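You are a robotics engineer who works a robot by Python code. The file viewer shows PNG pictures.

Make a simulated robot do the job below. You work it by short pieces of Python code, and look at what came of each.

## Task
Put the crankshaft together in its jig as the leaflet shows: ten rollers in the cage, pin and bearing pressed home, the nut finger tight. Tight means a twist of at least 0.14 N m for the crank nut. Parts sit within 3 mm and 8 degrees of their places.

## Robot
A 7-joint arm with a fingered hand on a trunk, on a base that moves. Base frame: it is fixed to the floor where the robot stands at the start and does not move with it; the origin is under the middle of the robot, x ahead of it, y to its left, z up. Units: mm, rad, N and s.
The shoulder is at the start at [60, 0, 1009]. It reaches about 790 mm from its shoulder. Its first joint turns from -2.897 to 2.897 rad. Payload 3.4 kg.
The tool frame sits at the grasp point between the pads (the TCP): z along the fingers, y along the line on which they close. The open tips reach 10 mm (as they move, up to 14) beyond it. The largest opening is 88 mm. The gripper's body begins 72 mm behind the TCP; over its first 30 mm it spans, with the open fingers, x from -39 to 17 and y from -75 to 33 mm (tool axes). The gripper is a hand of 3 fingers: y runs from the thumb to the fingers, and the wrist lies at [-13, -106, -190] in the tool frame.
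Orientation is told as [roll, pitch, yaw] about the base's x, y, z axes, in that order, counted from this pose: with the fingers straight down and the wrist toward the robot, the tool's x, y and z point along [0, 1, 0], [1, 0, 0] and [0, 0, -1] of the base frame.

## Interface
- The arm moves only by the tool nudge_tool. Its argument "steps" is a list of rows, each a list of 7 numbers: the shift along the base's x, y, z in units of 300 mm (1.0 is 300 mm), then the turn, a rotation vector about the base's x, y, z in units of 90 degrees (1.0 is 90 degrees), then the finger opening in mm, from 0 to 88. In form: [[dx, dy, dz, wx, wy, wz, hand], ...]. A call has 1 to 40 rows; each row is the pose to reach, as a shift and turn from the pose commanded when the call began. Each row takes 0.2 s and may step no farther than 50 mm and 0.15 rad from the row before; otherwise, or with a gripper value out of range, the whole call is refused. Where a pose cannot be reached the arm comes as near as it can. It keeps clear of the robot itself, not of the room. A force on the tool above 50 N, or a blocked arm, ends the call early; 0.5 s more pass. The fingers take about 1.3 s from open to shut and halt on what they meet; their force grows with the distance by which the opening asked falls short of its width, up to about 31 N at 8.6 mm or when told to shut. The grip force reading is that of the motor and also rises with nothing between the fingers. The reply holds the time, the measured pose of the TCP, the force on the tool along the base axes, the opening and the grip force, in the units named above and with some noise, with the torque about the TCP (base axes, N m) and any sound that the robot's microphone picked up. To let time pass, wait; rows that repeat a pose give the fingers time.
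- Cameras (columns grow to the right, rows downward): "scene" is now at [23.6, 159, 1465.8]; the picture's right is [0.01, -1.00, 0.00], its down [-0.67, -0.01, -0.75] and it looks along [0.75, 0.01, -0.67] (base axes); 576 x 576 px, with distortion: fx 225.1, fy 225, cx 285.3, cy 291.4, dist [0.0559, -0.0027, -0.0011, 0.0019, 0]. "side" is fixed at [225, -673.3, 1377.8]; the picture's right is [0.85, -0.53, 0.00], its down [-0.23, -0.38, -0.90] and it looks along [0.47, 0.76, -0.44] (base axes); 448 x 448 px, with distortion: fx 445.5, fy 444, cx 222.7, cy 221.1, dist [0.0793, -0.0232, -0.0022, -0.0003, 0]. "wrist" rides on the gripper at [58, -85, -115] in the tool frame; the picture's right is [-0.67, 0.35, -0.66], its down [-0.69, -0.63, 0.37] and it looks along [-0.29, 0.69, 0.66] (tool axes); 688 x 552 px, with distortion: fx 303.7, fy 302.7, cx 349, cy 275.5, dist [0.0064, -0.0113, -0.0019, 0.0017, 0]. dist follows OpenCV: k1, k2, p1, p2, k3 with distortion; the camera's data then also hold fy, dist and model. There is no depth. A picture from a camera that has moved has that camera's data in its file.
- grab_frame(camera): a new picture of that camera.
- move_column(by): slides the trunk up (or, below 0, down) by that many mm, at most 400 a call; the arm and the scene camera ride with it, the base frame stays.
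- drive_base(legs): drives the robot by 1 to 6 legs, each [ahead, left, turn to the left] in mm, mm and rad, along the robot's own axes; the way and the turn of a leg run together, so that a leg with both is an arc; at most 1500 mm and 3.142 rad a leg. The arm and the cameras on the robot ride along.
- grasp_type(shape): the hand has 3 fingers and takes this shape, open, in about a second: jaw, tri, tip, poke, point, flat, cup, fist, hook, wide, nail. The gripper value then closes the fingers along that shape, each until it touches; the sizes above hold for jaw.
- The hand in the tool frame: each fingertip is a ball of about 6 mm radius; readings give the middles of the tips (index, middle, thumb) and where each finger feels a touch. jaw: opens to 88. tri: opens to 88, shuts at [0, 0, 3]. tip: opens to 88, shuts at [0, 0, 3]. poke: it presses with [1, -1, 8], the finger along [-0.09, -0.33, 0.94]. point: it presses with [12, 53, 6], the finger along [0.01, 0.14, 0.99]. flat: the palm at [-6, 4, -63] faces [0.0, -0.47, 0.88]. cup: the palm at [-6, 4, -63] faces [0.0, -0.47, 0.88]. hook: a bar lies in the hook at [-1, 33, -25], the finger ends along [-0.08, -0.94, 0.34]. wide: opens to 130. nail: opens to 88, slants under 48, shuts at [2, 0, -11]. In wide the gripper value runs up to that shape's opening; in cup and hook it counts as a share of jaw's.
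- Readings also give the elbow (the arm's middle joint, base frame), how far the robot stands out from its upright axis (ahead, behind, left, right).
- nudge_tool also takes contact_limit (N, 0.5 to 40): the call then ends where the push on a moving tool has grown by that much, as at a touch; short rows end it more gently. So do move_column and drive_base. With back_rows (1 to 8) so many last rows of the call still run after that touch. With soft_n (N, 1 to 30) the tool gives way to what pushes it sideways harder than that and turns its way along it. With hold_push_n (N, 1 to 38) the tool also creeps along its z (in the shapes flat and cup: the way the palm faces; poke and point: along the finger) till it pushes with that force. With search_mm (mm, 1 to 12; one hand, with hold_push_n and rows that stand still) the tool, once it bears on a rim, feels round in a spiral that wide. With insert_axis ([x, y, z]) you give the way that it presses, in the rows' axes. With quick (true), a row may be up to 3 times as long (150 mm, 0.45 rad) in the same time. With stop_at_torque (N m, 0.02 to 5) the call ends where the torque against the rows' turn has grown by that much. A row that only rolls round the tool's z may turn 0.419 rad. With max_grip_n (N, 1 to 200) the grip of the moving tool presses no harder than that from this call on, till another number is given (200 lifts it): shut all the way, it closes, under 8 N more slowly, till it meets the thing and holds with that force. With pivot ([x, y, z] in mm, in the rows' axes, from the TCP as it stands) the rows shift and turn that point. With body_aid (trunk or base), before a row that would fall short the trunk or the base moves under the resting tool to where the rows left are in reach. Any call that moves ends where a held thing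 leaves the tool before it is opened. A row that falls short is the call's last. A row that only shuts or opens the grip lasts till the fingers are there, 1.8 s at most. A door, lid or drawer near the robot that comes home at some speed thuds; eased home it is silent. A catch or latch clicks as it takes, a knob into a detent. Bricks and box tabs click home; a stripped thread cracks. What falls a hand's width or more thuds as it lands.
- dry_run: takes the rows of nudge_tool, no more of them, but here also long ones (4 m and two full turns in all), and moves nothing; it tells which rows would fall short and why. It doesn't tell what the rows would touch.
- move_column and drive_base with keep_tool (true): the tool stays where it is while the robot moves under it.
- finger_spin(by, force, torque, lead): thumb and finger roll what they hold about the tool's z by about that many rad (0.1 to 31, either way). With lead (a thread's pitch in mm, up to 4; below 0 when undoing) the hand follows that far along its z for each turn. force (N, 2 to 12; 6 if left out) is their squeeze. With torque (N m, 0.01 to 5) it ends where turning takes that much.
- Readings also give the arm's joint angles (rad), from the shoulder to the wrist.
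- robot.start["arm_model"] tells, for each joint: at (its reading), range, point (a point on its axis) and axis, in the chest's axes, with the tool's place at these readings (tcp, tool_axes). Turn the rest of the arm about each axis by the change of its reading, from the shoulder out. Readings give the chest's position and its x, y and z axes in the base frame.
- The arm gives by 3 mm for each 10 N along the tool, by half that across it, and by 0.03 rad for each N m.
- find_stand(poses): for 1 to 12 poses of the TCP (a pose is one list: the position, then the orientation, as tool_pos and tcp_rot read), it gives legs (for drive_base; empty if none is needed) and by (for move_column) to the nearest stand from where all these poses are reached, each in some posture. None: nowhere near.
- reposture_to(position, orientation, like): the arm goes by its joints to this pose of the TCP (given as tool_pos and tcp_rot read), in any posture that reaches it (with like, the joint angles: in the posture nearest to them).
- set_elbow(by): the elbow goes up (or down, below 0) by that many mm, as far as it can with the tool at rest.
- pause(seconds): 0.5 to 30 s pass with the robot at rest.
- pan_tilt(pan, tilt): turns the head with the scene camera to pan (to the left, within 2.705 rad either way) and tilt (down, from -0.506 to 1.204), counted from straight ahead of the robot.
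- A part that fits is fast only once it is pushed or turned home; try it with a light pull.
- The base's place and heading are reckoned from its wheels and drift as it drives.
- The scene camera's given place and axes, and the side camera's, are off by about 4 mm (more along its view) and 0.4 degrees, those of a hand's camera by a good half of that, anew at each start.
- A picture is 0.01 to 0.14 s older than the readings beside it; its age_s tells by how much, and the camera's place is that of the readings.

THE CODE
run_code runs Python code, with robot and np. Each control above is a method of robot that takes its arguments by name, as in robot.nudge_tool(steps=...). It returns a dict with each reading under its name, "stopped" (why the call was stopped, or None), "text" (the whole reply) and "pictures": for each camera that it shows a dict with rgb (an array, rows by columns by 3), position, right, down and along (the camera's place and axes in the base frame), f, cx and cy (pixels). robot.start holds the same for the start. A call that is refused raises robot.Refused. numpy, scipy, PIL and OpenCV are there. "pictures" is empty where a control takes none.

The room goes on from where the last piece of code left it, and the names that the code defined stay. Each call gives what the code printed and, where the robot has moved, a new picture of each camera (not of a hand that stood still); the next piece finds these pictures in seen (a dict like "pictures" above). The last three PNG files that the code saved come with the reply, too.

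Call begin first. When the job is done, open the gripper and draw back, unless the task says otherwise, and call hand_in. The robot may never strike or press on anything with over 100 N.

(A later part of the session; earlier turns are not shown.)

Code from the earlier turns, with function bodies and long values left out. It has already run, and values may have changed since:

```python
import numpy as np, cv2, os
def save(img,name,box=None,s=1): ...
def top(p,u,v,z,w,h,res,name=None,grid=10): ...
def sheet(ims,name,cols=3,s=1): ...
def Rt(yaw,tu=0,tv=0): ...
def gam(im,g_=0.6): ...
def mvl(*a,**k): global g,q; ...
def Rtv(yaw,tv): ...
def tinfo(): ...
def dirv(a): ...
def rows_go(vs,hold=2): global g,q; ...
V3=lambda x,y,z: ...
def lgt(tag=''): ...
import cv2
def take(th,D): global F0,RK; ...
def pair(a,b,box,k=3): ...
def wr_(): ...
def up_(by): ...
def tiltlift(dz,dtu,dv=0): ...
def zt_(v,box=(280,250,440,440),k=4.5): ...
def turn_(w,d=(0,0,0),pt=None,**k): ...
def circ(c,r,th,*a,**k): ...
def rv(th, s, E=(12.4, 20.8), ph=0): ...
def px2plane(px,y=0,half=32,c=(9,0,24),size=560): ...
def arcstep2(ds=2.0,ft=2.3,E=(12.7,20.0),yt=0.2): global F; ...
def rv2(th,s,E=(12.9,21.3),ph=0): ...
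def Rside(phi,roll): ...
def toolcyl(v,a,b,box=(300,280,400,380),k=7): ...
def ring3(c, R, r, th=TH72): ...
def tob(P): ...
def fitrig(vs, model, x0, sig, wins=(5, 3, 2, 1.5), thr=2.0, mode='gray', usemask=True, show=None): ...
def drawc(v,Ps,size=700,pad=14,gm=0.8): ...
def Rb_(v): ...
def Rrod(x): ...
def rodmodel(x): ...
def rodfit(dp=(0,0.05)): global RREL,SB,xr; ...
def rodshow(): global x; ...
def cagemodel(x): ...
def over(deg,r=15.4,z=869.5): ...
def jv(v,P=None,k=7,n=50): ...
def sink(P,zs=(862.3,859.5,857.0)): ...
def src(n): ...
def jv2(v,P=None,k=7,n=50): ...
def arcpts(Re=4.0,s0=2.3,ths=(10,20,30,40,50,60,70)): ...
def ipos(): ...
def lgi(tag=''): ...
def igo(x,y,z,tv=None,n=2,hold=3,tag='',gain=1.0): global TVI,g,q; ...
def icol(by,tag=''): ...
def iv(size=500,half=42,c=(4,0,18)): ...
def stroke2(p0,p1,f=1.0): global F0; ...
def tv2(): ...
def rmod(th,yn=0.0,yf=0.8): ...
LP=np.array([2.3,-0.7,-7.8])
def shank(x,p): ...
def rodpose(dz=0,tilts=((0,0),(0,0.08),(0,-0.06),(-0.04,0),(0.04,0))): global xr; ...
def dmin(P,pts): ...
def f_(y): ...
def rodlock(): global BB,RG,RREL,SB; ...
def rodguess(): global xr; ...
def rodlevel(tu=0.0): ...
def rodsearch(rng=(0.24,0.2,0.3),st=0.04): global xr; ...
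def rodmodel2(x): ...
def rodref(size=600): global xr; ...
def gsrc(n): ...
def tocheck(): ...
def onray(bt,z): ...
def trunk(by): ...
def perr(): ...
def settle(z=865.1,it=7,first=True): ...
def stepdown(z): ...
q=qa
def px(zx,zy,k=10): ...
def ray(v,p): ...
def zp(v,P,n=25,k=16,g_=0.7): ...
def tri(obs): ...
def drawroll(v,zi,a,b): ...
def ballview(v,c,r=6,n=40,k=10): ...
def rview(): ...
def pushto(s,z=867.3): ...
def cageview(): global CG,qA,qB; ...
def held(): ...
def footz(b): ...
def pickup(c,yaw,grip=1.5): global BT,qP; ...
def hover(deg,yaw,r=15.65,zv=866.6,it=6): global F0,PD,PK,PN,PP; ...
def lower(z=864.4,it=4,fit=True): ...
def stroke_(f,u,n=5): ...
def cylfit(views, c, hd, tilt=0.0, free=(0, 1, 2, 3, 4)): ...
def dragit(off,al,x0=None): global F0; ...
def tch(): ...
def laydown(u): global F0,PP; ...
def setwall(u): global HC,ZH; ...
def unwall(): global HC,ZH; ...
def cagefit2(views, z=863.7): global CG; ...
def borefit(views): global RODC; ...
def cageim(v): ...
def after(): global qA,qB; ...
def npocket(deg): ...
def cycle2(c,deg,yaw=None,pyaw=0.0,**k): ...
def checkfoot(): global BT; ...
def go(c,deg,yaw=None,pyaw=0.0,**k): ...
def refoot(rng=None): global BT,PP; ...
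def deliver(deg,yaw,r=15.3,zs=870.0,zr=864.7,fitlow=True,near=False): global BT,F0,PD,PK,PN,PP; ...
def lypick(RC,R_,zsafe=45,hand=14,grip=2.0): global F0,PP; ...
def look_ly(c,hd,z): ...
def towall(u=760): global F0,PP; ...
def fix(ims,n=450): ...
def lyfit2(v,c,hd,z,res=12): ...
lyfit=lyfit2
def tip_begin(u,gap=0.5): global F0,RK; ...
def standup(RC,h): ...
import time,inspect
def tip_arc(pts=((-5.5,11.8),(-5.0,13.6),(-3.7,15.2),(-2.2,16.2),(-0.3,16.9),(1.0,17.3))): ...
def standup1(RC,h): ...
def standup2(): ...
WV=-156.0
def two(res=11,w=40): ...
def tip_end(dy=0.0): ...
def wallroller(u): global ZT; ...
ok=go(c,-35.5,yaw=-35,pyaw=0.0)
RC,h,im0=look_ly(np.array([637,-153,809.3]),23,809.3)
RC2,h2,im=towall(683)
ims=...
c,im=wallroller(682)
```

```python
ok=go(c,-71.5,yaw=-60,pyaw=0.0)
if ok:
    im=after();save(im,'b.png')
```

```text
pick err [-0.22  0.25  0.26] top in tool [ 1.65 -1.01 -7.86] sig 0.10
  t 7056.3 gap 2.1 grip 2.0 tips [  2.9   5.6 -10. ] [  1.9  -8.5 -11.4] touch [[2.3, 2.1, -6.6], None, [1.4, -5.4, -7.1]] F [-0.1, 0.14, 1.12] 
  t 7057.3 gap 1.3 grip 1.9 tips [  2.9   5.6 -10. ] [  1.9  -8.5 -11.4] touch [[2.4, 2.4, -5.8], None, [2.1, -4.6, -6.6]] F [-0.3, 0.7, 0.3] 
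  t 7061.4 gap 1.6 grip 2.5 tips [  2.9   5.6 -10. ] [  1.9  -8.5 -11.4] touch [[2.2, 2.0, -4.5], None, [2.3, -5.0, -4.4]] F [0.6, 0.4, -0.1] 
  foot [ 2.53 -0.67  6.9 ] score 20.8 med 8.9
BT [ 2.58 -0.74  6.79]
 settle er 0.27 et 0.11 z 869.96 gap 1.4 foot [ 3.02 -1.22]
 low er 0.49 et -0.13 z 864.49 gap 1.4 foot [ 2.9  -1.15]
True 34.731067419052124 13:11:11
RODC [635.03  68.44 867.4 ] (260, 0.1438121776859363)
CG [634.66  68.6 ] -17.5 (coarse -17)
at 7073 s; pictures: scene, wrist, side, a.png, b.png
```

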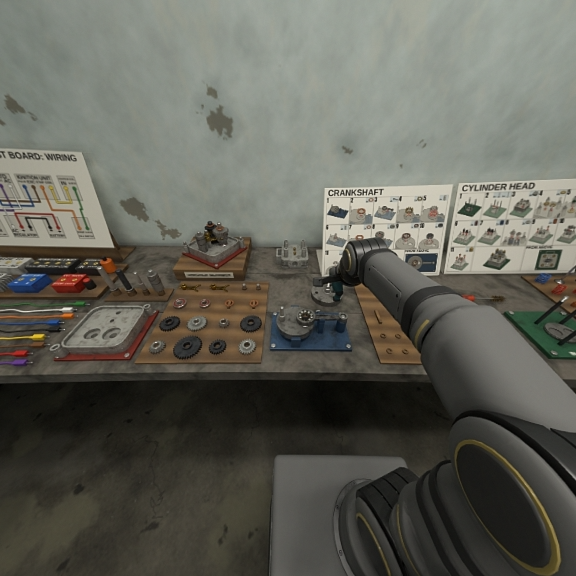

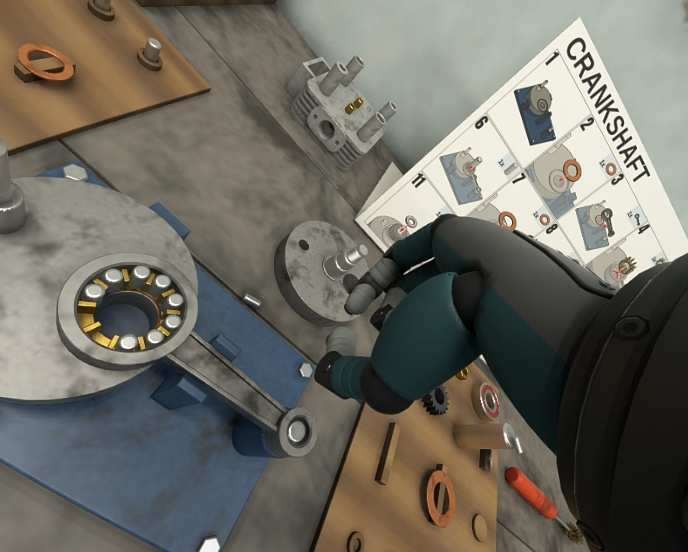

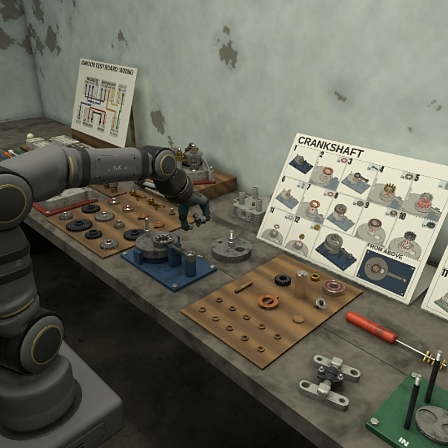

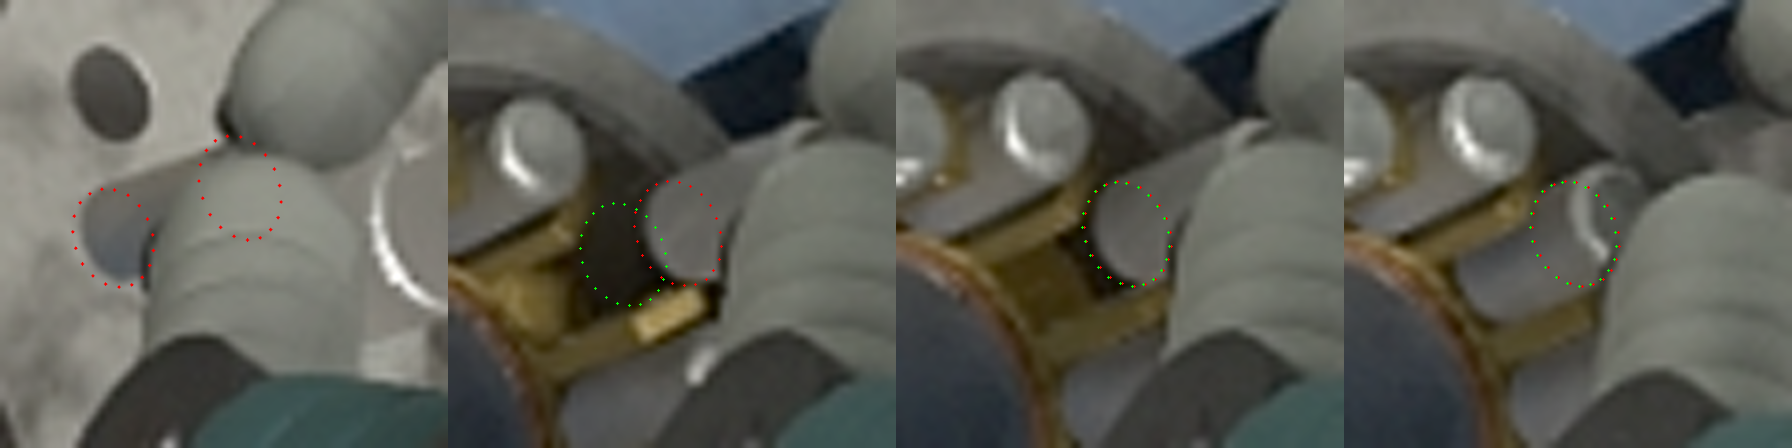

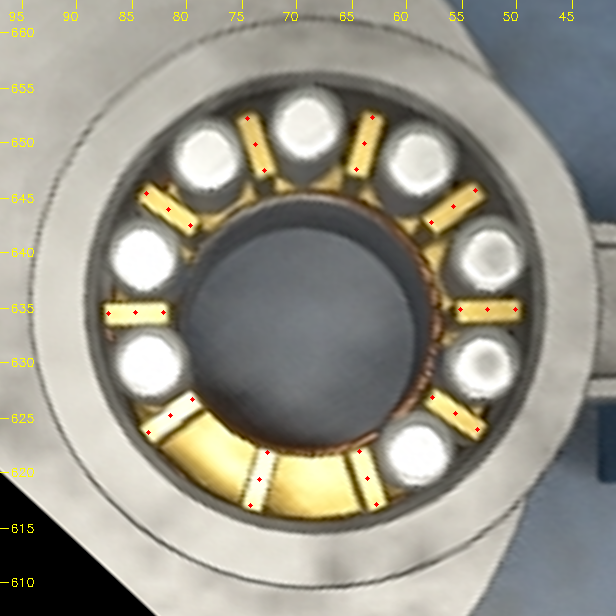

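```python
mvl((740,-150,950),step=40,hold=0)
mvl((805,-300,950),step=40);v1=q;RC,h,im0=lyfit(q,np.array([745,-259.8,868]),39,868)
mvl((765,-275,915),Rtv(np.radians(-51),-0.04),step=25,astep=0.14);v2=q
x,out=cylfit([v1,v2],RC,h,0,free=(0,1,2,3));print(v1['sig'],v2['sig'])
sheet([cv2.resize(np.array(i),(540,540)) for i in [im0]+out],'a.png',3)
```

```text
at [ 794.62 -280.18  948.2 ] cmd [ 794.3  -280.12  948.2 ] t 7076.5 gap 10.5 grip 0.1 tips [[1.9, 11.1, -10.1], [-6.8, -3.5, -39.6], [1.9, -11.7, -11.3]] touch None F [-0.1, 0.2, 0.2] T [0.02, 0.03, -0.02] stop None
lying [ 745.01 -259.8 ] head 41.3
cyl [ 745.13 -259.62  867.46] [41.3  0. ] 0.99
0.10978826583399277 0.3504076140281982
at 7078 s; pictures: scene, wrist, side, a.png
```

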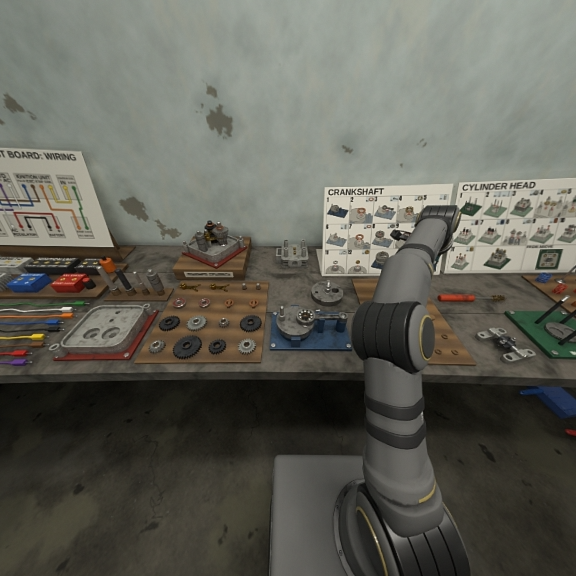

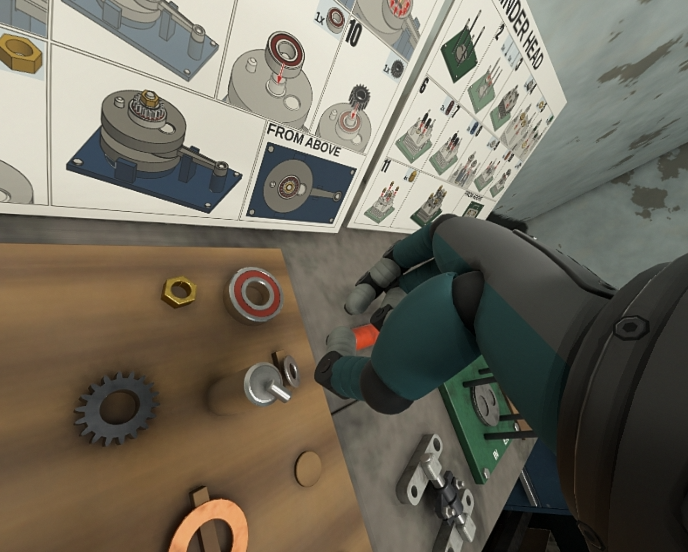

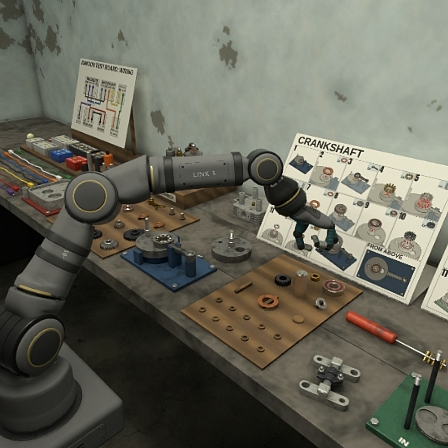

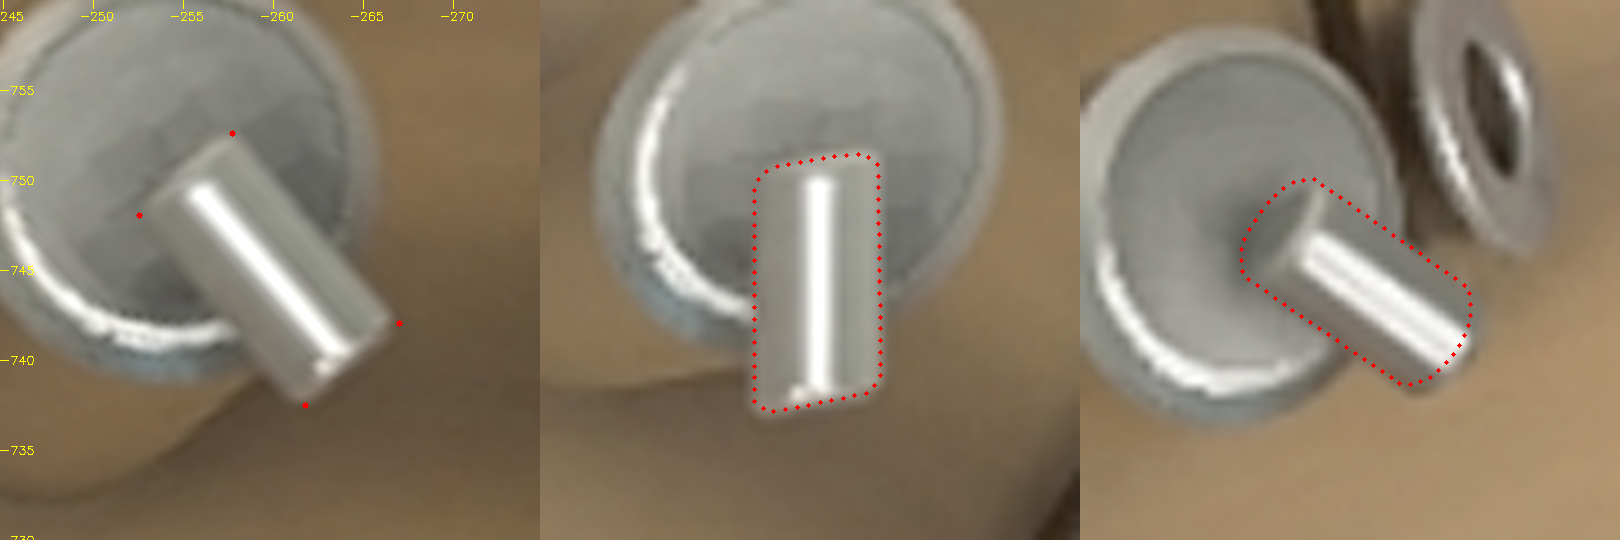

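```python
RC=np.array([745.2,-259.55,867.8]);h=41.3
ims=lypick(RC,Rtv(np.radians(h-90),-0.04),hand=14,zsafe=30)
mvl(d=(0,0,14),step=7,hold=0)
RC2,h2,im=towall(683);sheet([cv2.resize(np.array(i),(450,450)) for i in ims+[im]],'a.png',3);print(RC2,h2,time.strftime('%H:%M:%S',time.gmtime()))
if abs(h2-90)<6 and -12<RC2[1]-WV<-7:
    ims=standup1(RC2,h2);sheet([cv2.resize(np.array(i),(440,440)) for i in ims[-2:]+two()],'b.png',4);print(q['sig'],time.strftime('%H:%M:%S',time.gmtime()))
```

```text
err [-0.24  0.42 -0.21] F [0.2 0.3 1.1] sig 0.32
  t 7084.3 gap 6.8 grip 1.8 tips [  2.3  10.2 -10.7] [  2.3  -7.5 -12.5] touch [[2.7, 5.0, -10.0], None, [1.9, -4.4, -7.9]] F [-0.26, -0.06, 1.15] 
Traceback (most recent call last):
  File "code722", line 2, in <module>
    ims=lypick(RC,Rtv(np.radians(h-90),-0.04),hand=14,zsafe=30)
  File "code698", line 7, in lypick
    if not held(): raise RuntimeError('not held')
                   ^^^^^^^^^^^^^^^^^^^^^^^^^^^^^^
RuntimeError: not held
at 7085 s; pictures: scene, wrist, side
```

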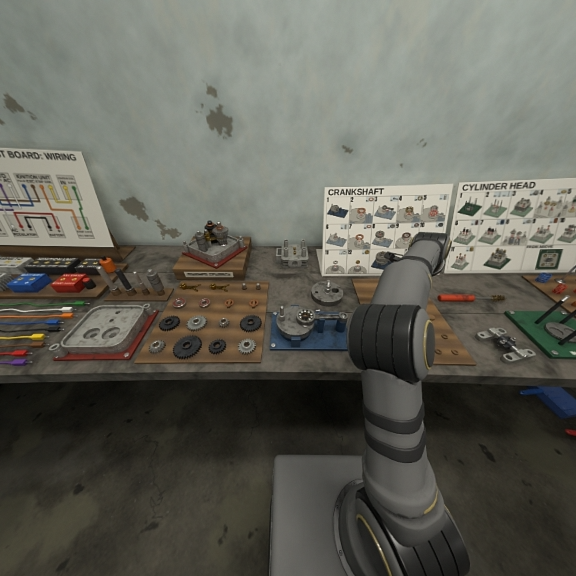

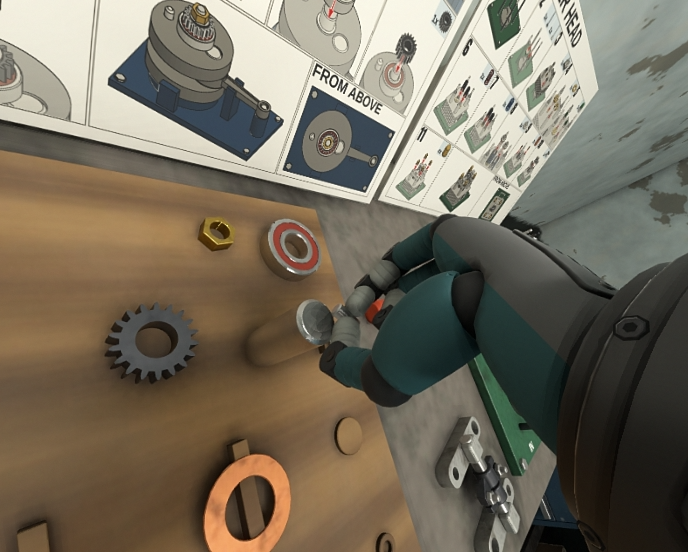

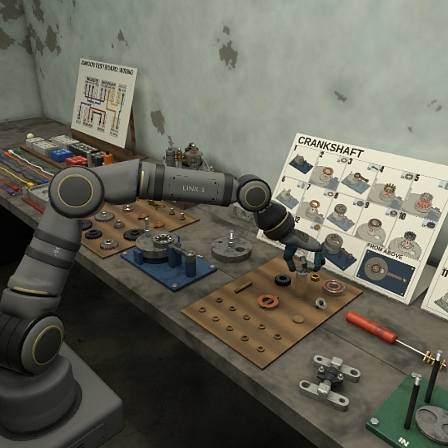

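```python
tinfo(); save(zt_(q,(280,260,410,390),6),'a.png')
```

```text
t 7085.3 gap 6.2 grip 2.4 tips [  2.3  10.2 -10.7] [  2.3  -7.5 -12.5] touch None F [-0.2, -0.2, 0.0] 
at 7085 s; pictures: a.png
```

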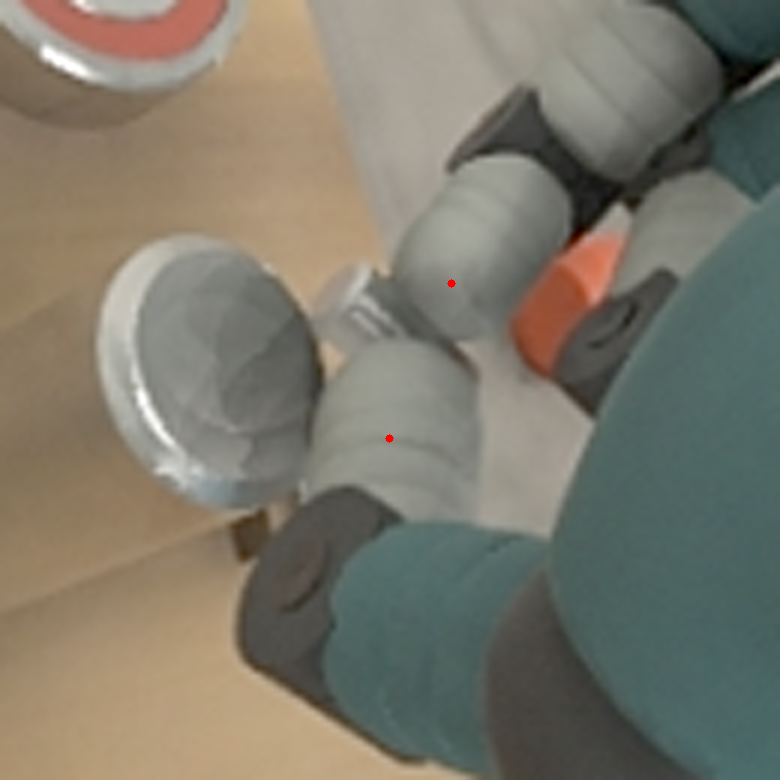

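```python
mvl(hand=0,max_grip_n=3.5,hold=6);tinfo();save(zt_(q,(280,260,410,390),5),'a.png')
```

```text
at [ 745.22 -264.03  868.51] cmd [ 744.66 -264.23  868.71] t 7085.9 gap 0.0 grip 3.0 tips [[3.4, 6.0, -10.5], [-6.9, -2.5, -40.1], [1.0, -3.4, -11.1]] touch None F [0.24, 0.33, 0.21] T [0.01, 0.04, -0.03] stop stopped in row 2: the held thing left the tool; the commanded pose is now the measured one
  t 7085.9 gap 0.0 grip 3.0 tips [  3.4   6.  -10.5] [  1.   -3.4 -11.1] touch None F [0.24, 0.33, 0.21] stopped in row 2: the held thing left the tool; the commanded pose is now the measured one
at 7086 s; pictures: scene, wrist, side, a.png
```

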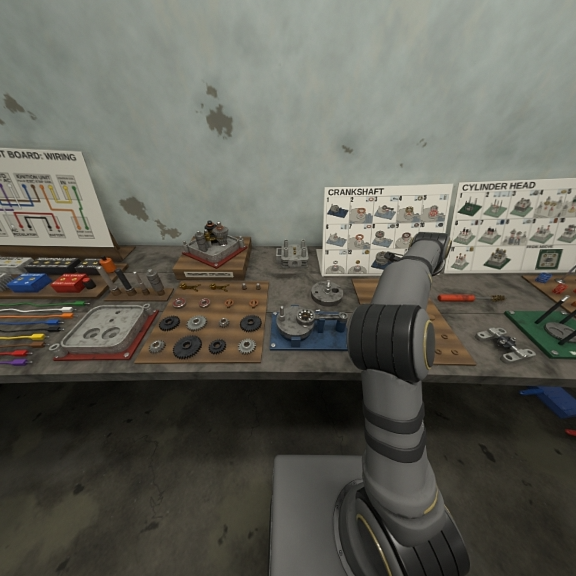

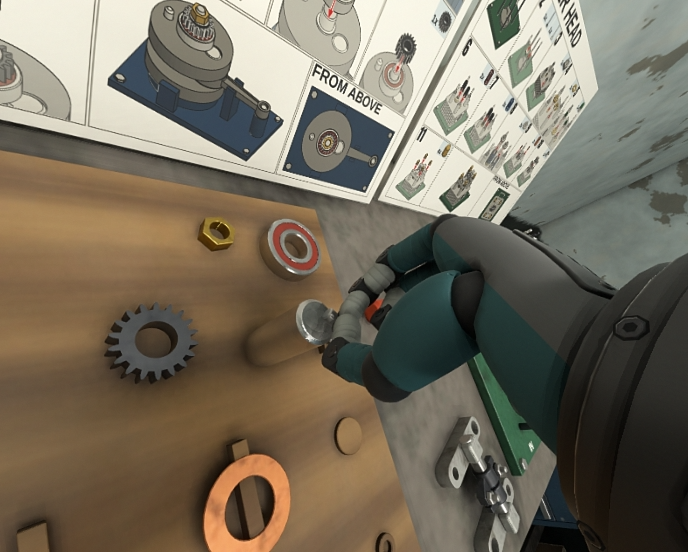

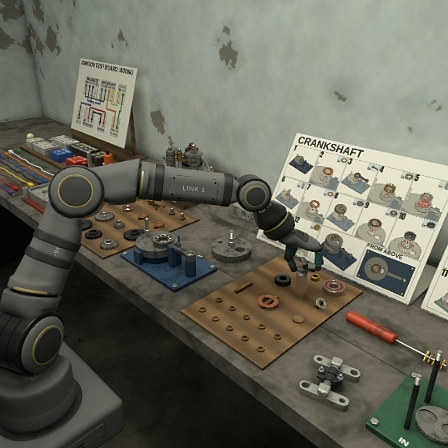

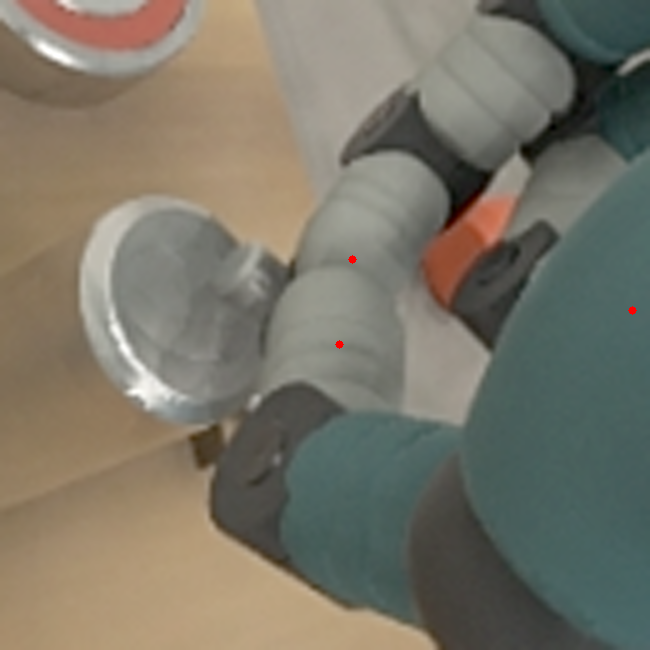

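```python
mvl(d=(0,0,20),step=10,hold=0);mvl((775,-280,915),hand=14,max_grip_n=20);v2=q
save(gam(top(q,750,-256,867.6,50,50,12,grid=5),0.8),'a.png')
```

```text
at 7088 s; pictures: scene, wrist, side, a.png
```

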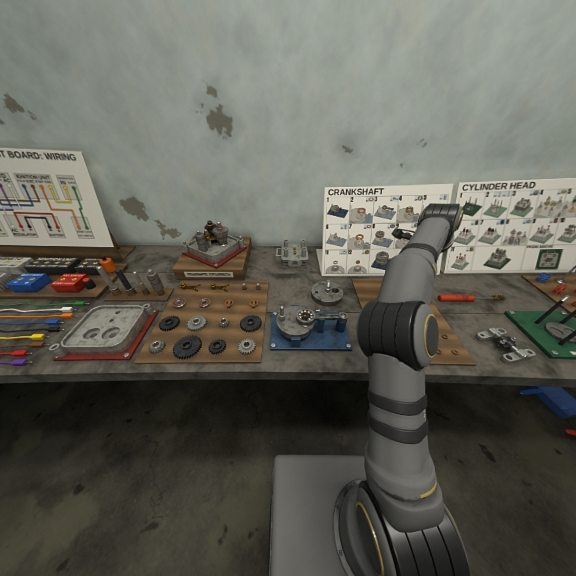

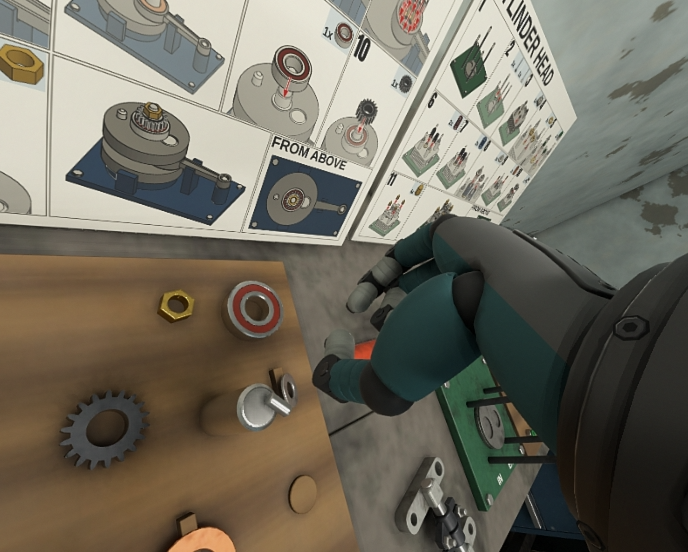

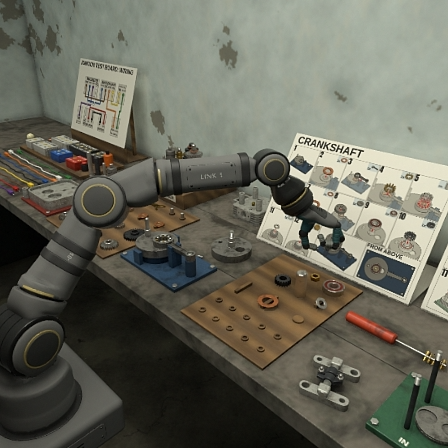

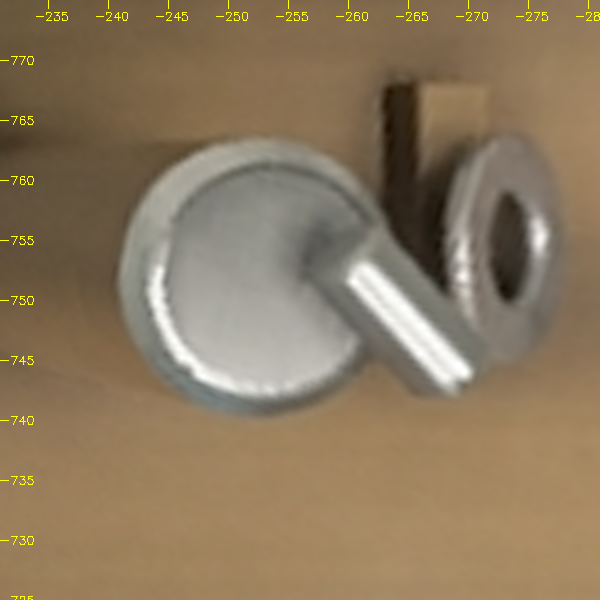

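```python
mvl((800,-300,945),step=30);v1=q
x,out=cylfit([v1,v2],np.array([749,-264,867.5]),41,0,free=(0,1,2,3));print(v1['sig'],v2['sig'],LP)
sheet([cv2.resize(np.array(i),(540,540)) for i in out],'a.png',2)
```

```text
cyl [ 749.12 -264.    867.62] [42.  0.] 1.14
0.3416581021237026 0.3125138851570907 [ 2.3 -0.7 -7.8]
at 7089 s; pictures: scene, wrist, side, a.png
```

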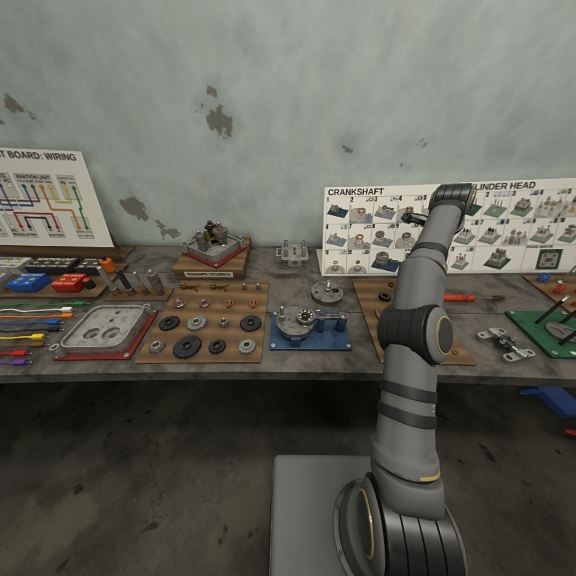

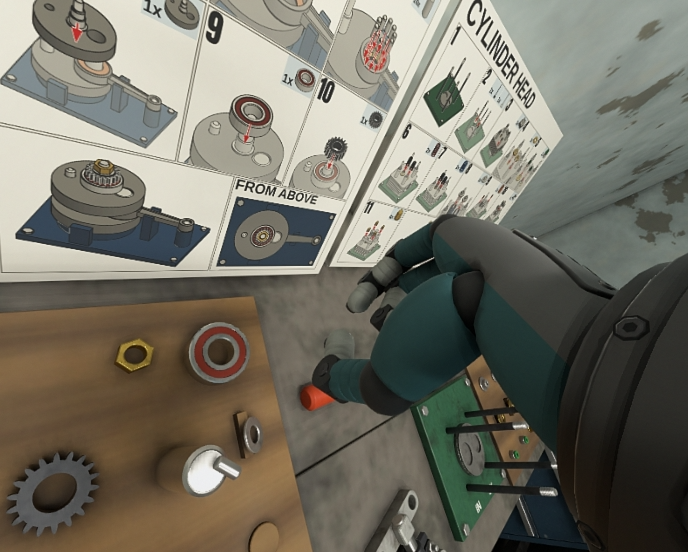

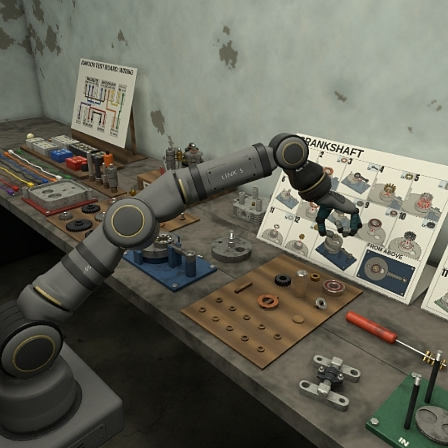

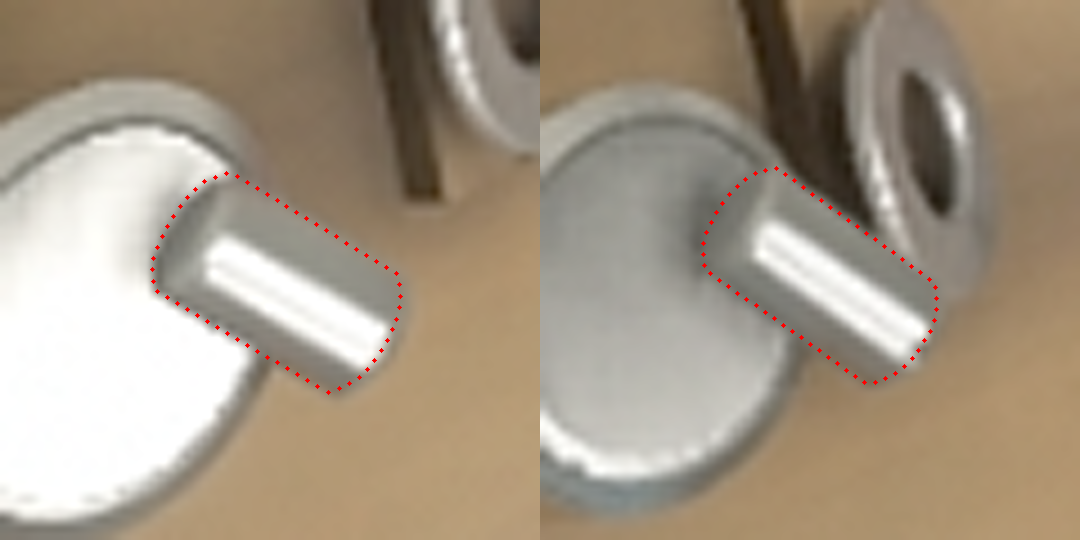

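```python
h=42.0;RC=np.array([749.1,-264.0,868.15])-np.r_[dirv(h-90)[:2],0]*0.7
ims=lypick(RC,Rtv(np.radians(h-90),-0.04),hand=13,zsafe=25);tinfo()
mvl(d=(0,0,14),step=7,hold=0)
RC2,h2,im=towall(683);sheet([cv2.resize(np.array(i),(450,450)) for i in ims+[im]],'a.png',3);print(RC2,h2,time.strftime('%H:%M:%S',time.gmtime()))
if abs(h2-90)<6 and -12<RC2[1]-WV<-7:
    ims=standup1(RC2,h2);sheet([cv2.resize(np.array(i),(440,440)) for i in ims[-2:]+two()],'b.png',4);print(q['sig'],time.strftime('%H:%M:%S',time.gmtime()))
```

```text
err [-0.08 -0.23 -0.49] F [-0.8  0.1  1.6] sig 0.41
  t 7095.7 gap 2.0 grip 2.1 tips [ 3.9  5.7 -9.4] [  2.4  -9.  -12.3] touch [[3.6, 1.7, -8.2], None, [2.5, -4.6, -9.2]] F [-0.39, -0.02, 1.02] 
  t 7096.7 gap 1.9 grip 2.3 tips [ 3.9  5.7 -9.4] [  2.4  -9.  -12.3] touch [[3.2, 1.2, -7.6], None, [1.8, -5.3, -7.6]] F [0.1, -0.7, -0.6] 
lay [ 0.02 -0.47  1.29] [-0.5  0.5  0.9]
lying [ 684.45 -165.58] head 94.9
lying [ 684.44 -165.59] head 95.0
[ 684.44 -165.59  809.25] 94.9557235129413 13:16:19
down thumb x -11.0 y -0.8 z 6.5 | Fx 0.2 Fy -0.2 Fz -0.1   
touch thumb x -6.6 y 0.6 z 6.2 | Fx -0.9 Fy 0.1 Fz 0.7 touch dx 3.8 dy -0.3 dz -0.6  
push thumb x -6.6 y 0.4 z 5.6 | Fx -1.8 Fy 0.0 Fz 0.9 touch dx 4.3 dy 1.0 dz -0.3  
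push thumb x -5.8 y 0.0 z 5.7 | Fx -2.7 Fy 0.2 Fz 1.9 touch dx 2.3 dy 1.7 dz -1.6  
 thumb x -5.9 y 0.5 z 6.6 | Fx -4.0 Fy 0.2 Fz 0.6 touch dx 4.5 dy 0.6 dz 0.6  
 thumb x -5.9 y -0.5 z 9.7 | Fx -4.0 Fy -0.4 Fz 1.0 touch dx 4.2 dy -0.6 dz -1.4  
p -5.5 11.8 thumb x -5.9 y -0.1 z 11.9 | Fx -3.7 Fy -0.0 Fz 1.3 touch dx 4.5 dy 0.0 dz -1.2  
p -5.0 13.6 thumb x -4.5 y -0.4 z 14.5 | Fx -2.8 Fy -0.4 Fz 2.4 touch dx 5.2 dy 1.0 dz -1.8  
p -3.7 15.2 thumb x -3.6 y -0.1 z 14.6 | Fx -1.5 Fy -0.4 Fz 1.7 touch dx 3.6 dy -0.1 dz -3.3  
p -2.2 16.2 thumb x -2.4 y 0.3 z 15.9 | Fx -1.8 Fy 0.2 Fz 1.8 touch dx 3.1 dy -0.6 dz -2.7  
p -0.3 16.9 thumb x -0.3 y -0.3 z 17.0 | Fx -1.1 Fy -0.3 Fz 3.0 touch dx 1.7 dy 0.6 dz -4.8  
p 1.0 17.3 thumb x 1.2 y 1.3 z 18.0 | Fx -1.3 Fy -0.3 Fz 3.5 touch dx -0.2 dy 0.8 dz -4.7  
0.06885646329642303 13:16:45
at 7126 s; pictures: scene, wrist, side, a.png, b.png
```

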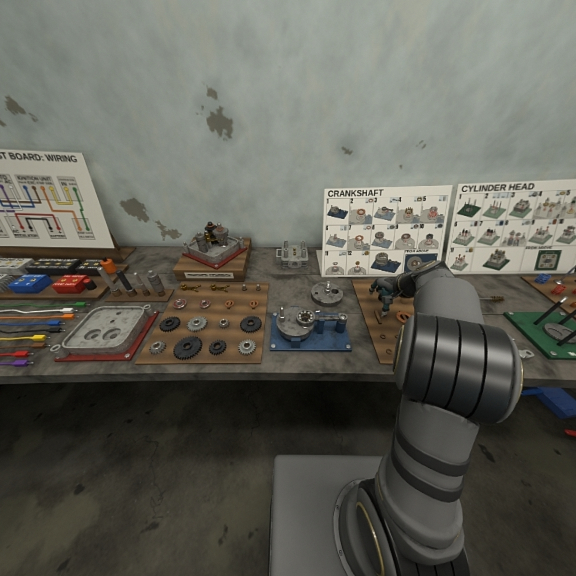

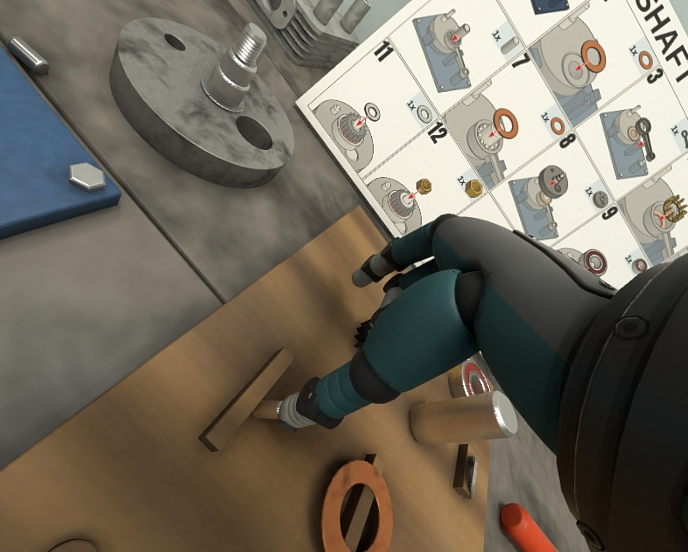

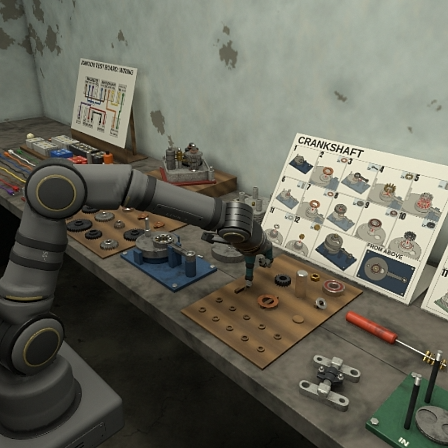

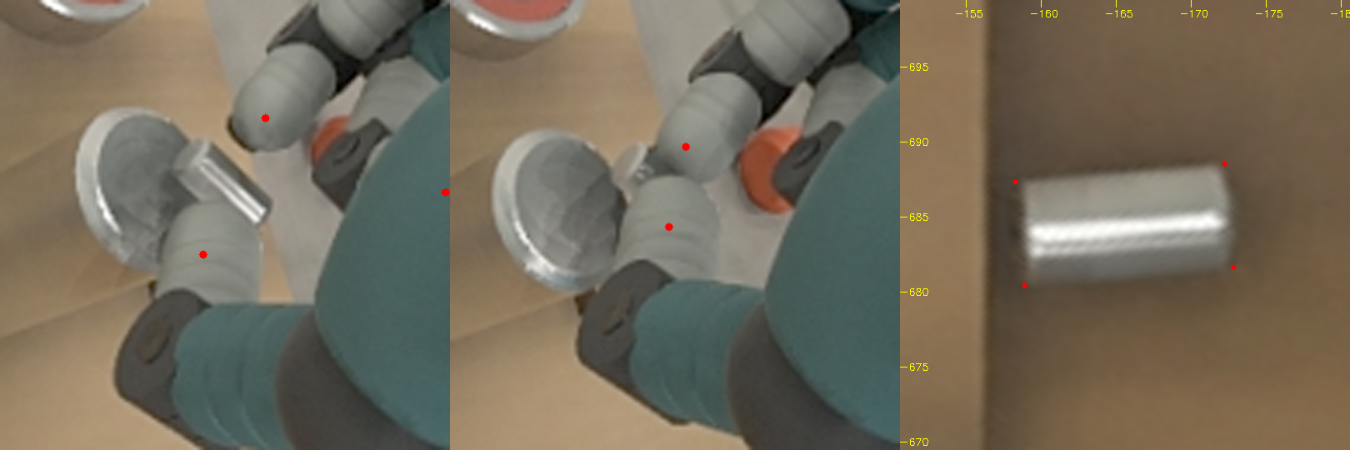

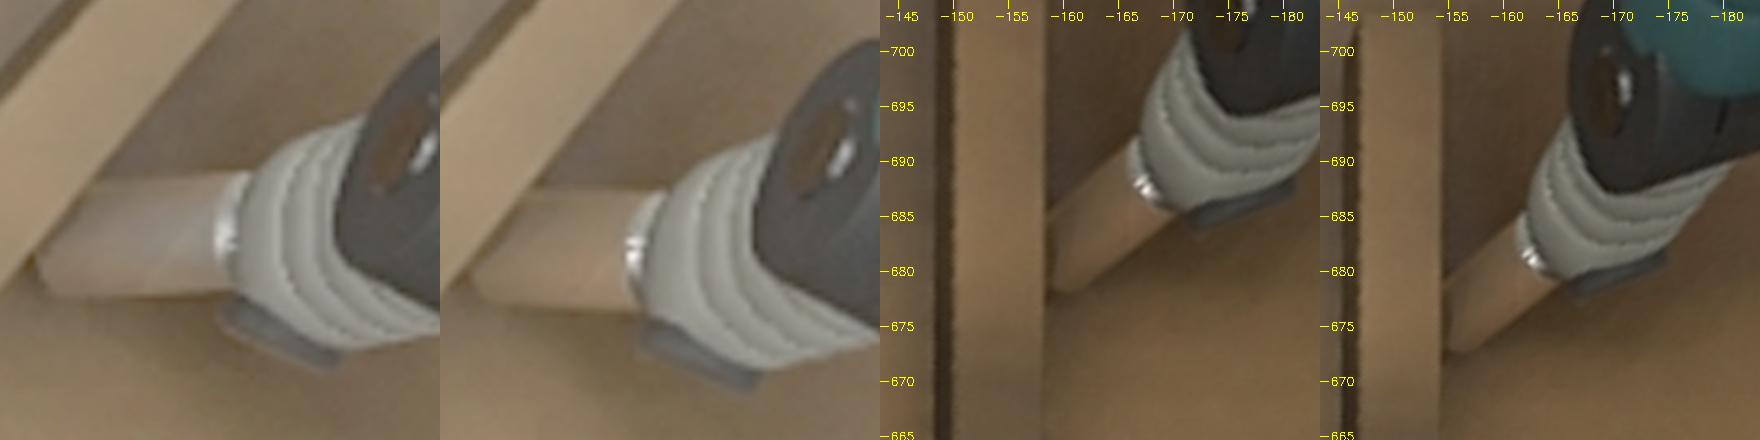

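```python
rows_go([V3(0.6,0.2,0.2),V3(1.2,0.4,0.5)],hold=2);lgt('x');tip_end(0.6);c,im=wallroller(682);save(im,'c.png')
if abs(c[1]+160)<1.0:
    ok=go(c,144.5,yaw=112,pyaw=0.0)
    if ok:
        im=after();save(im,'b.png')
```

```text
x thumb x 2.7 y 1.4 z 18.1 | Fx -1.3 Fy 0.1 Fz 3.8 touch dx 1.6 dy 0.4 dz -4.8  
fin thumb x 5.1 y 1.1 z 22.1 | Fx 0.2 Fy 0.0 Fz 0.2   
wall roller [ 681.02 -159.94  819.7 ] 0.06147137288225389 0.060858050031600754
pick err [0.55 0.19 0.23] top in tool [ 1.59 -0.25 -7.82] sig 0.11
  t 7146.7 gap 2.5 grip 1.9 tips [ 3.1  5.5 -9.3] [  2.6  -9.1 -12.1] touch [[3.1, 2.0, -7.6], None, [1.7, -5.1, -7.8]] F [0.02, 0.13, 0.98] 
  t 7147.7 gap 2.0 grip 1.6 tips [ 3.1  5.5 -9.3] [  2.6  -9.1 -12.1] touch [[1.6, 2.5, -6.2], None, [1.2, -5.1, -6.2]] F [0.2, 0.2, -0.3] 
  t 7151.7 gap 1.8 grip 2.3 tips [ 3.1  5.5 -9.3] [  1.7  -9.  -11.8] touch [[1.5, 1.6, -5.2], None, [0.9, -5.1, -5.4]] F [0.1, -0.7, -0.1] 
  foot [ 1.4 -1.4  6.9] score 21.2 med 8.3
BT [ 1.29 -1.24  7.13]
at [664.42  65.07 889.22] cmd [664.61  64.6  889.37] t 7154.4 gap 0.0 grip 2.5 tips [[3.5, 4.0, -11.3], [-7.2, -2.7, -43.1], [2.4, -7.4, -12.4]] touch None F [-0.1, 0.2, 0.1] T [0.0, 0.01, 0.0] stop stopped in row 12: the held thing left the tool; the commanded pose is now the measured one
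LOST
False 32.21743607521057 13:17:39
at 7155 s; pictures: scene, wrist, side, c.png, a.png
```

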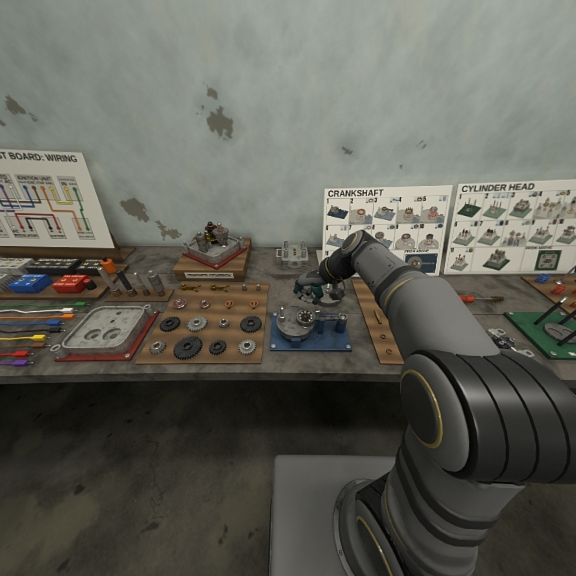

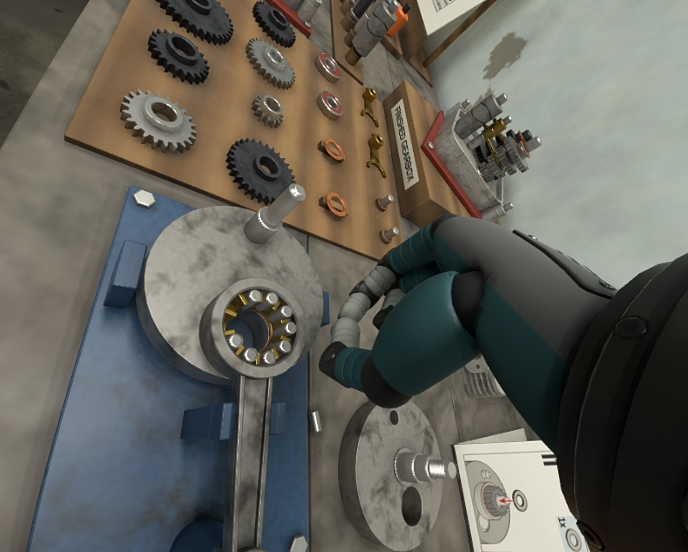

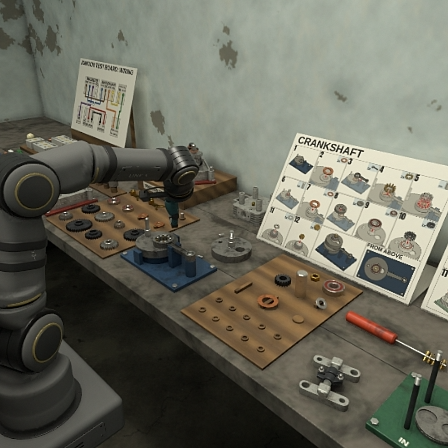

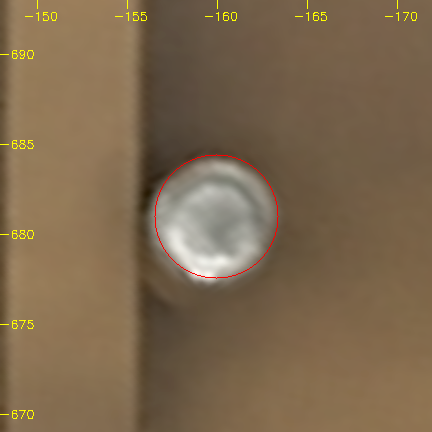

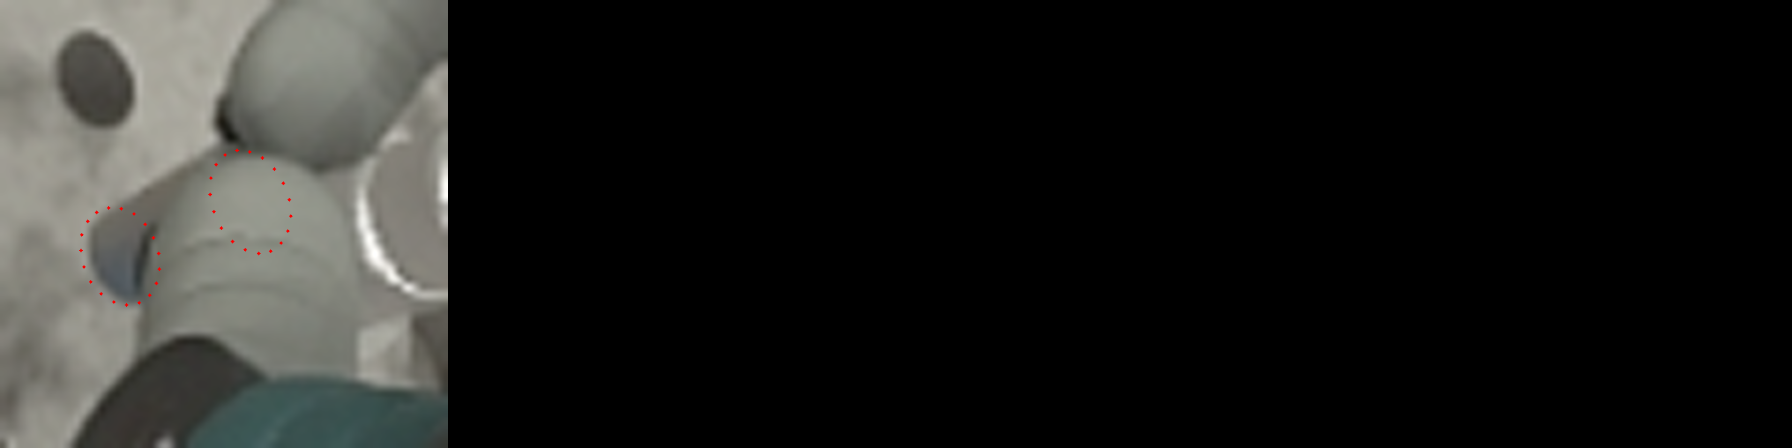

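```python
mvl((765,15,935),Rt(0,0,0),step=30,astep=0.14,hand=12,max_grip_n=20);v1=q
save(gam(top(q,690,60,808,200,220,5,grid=20),0.8),'a.png')
```

```text
at 7157 s; pictures: scene, wrist, side, a.png
```

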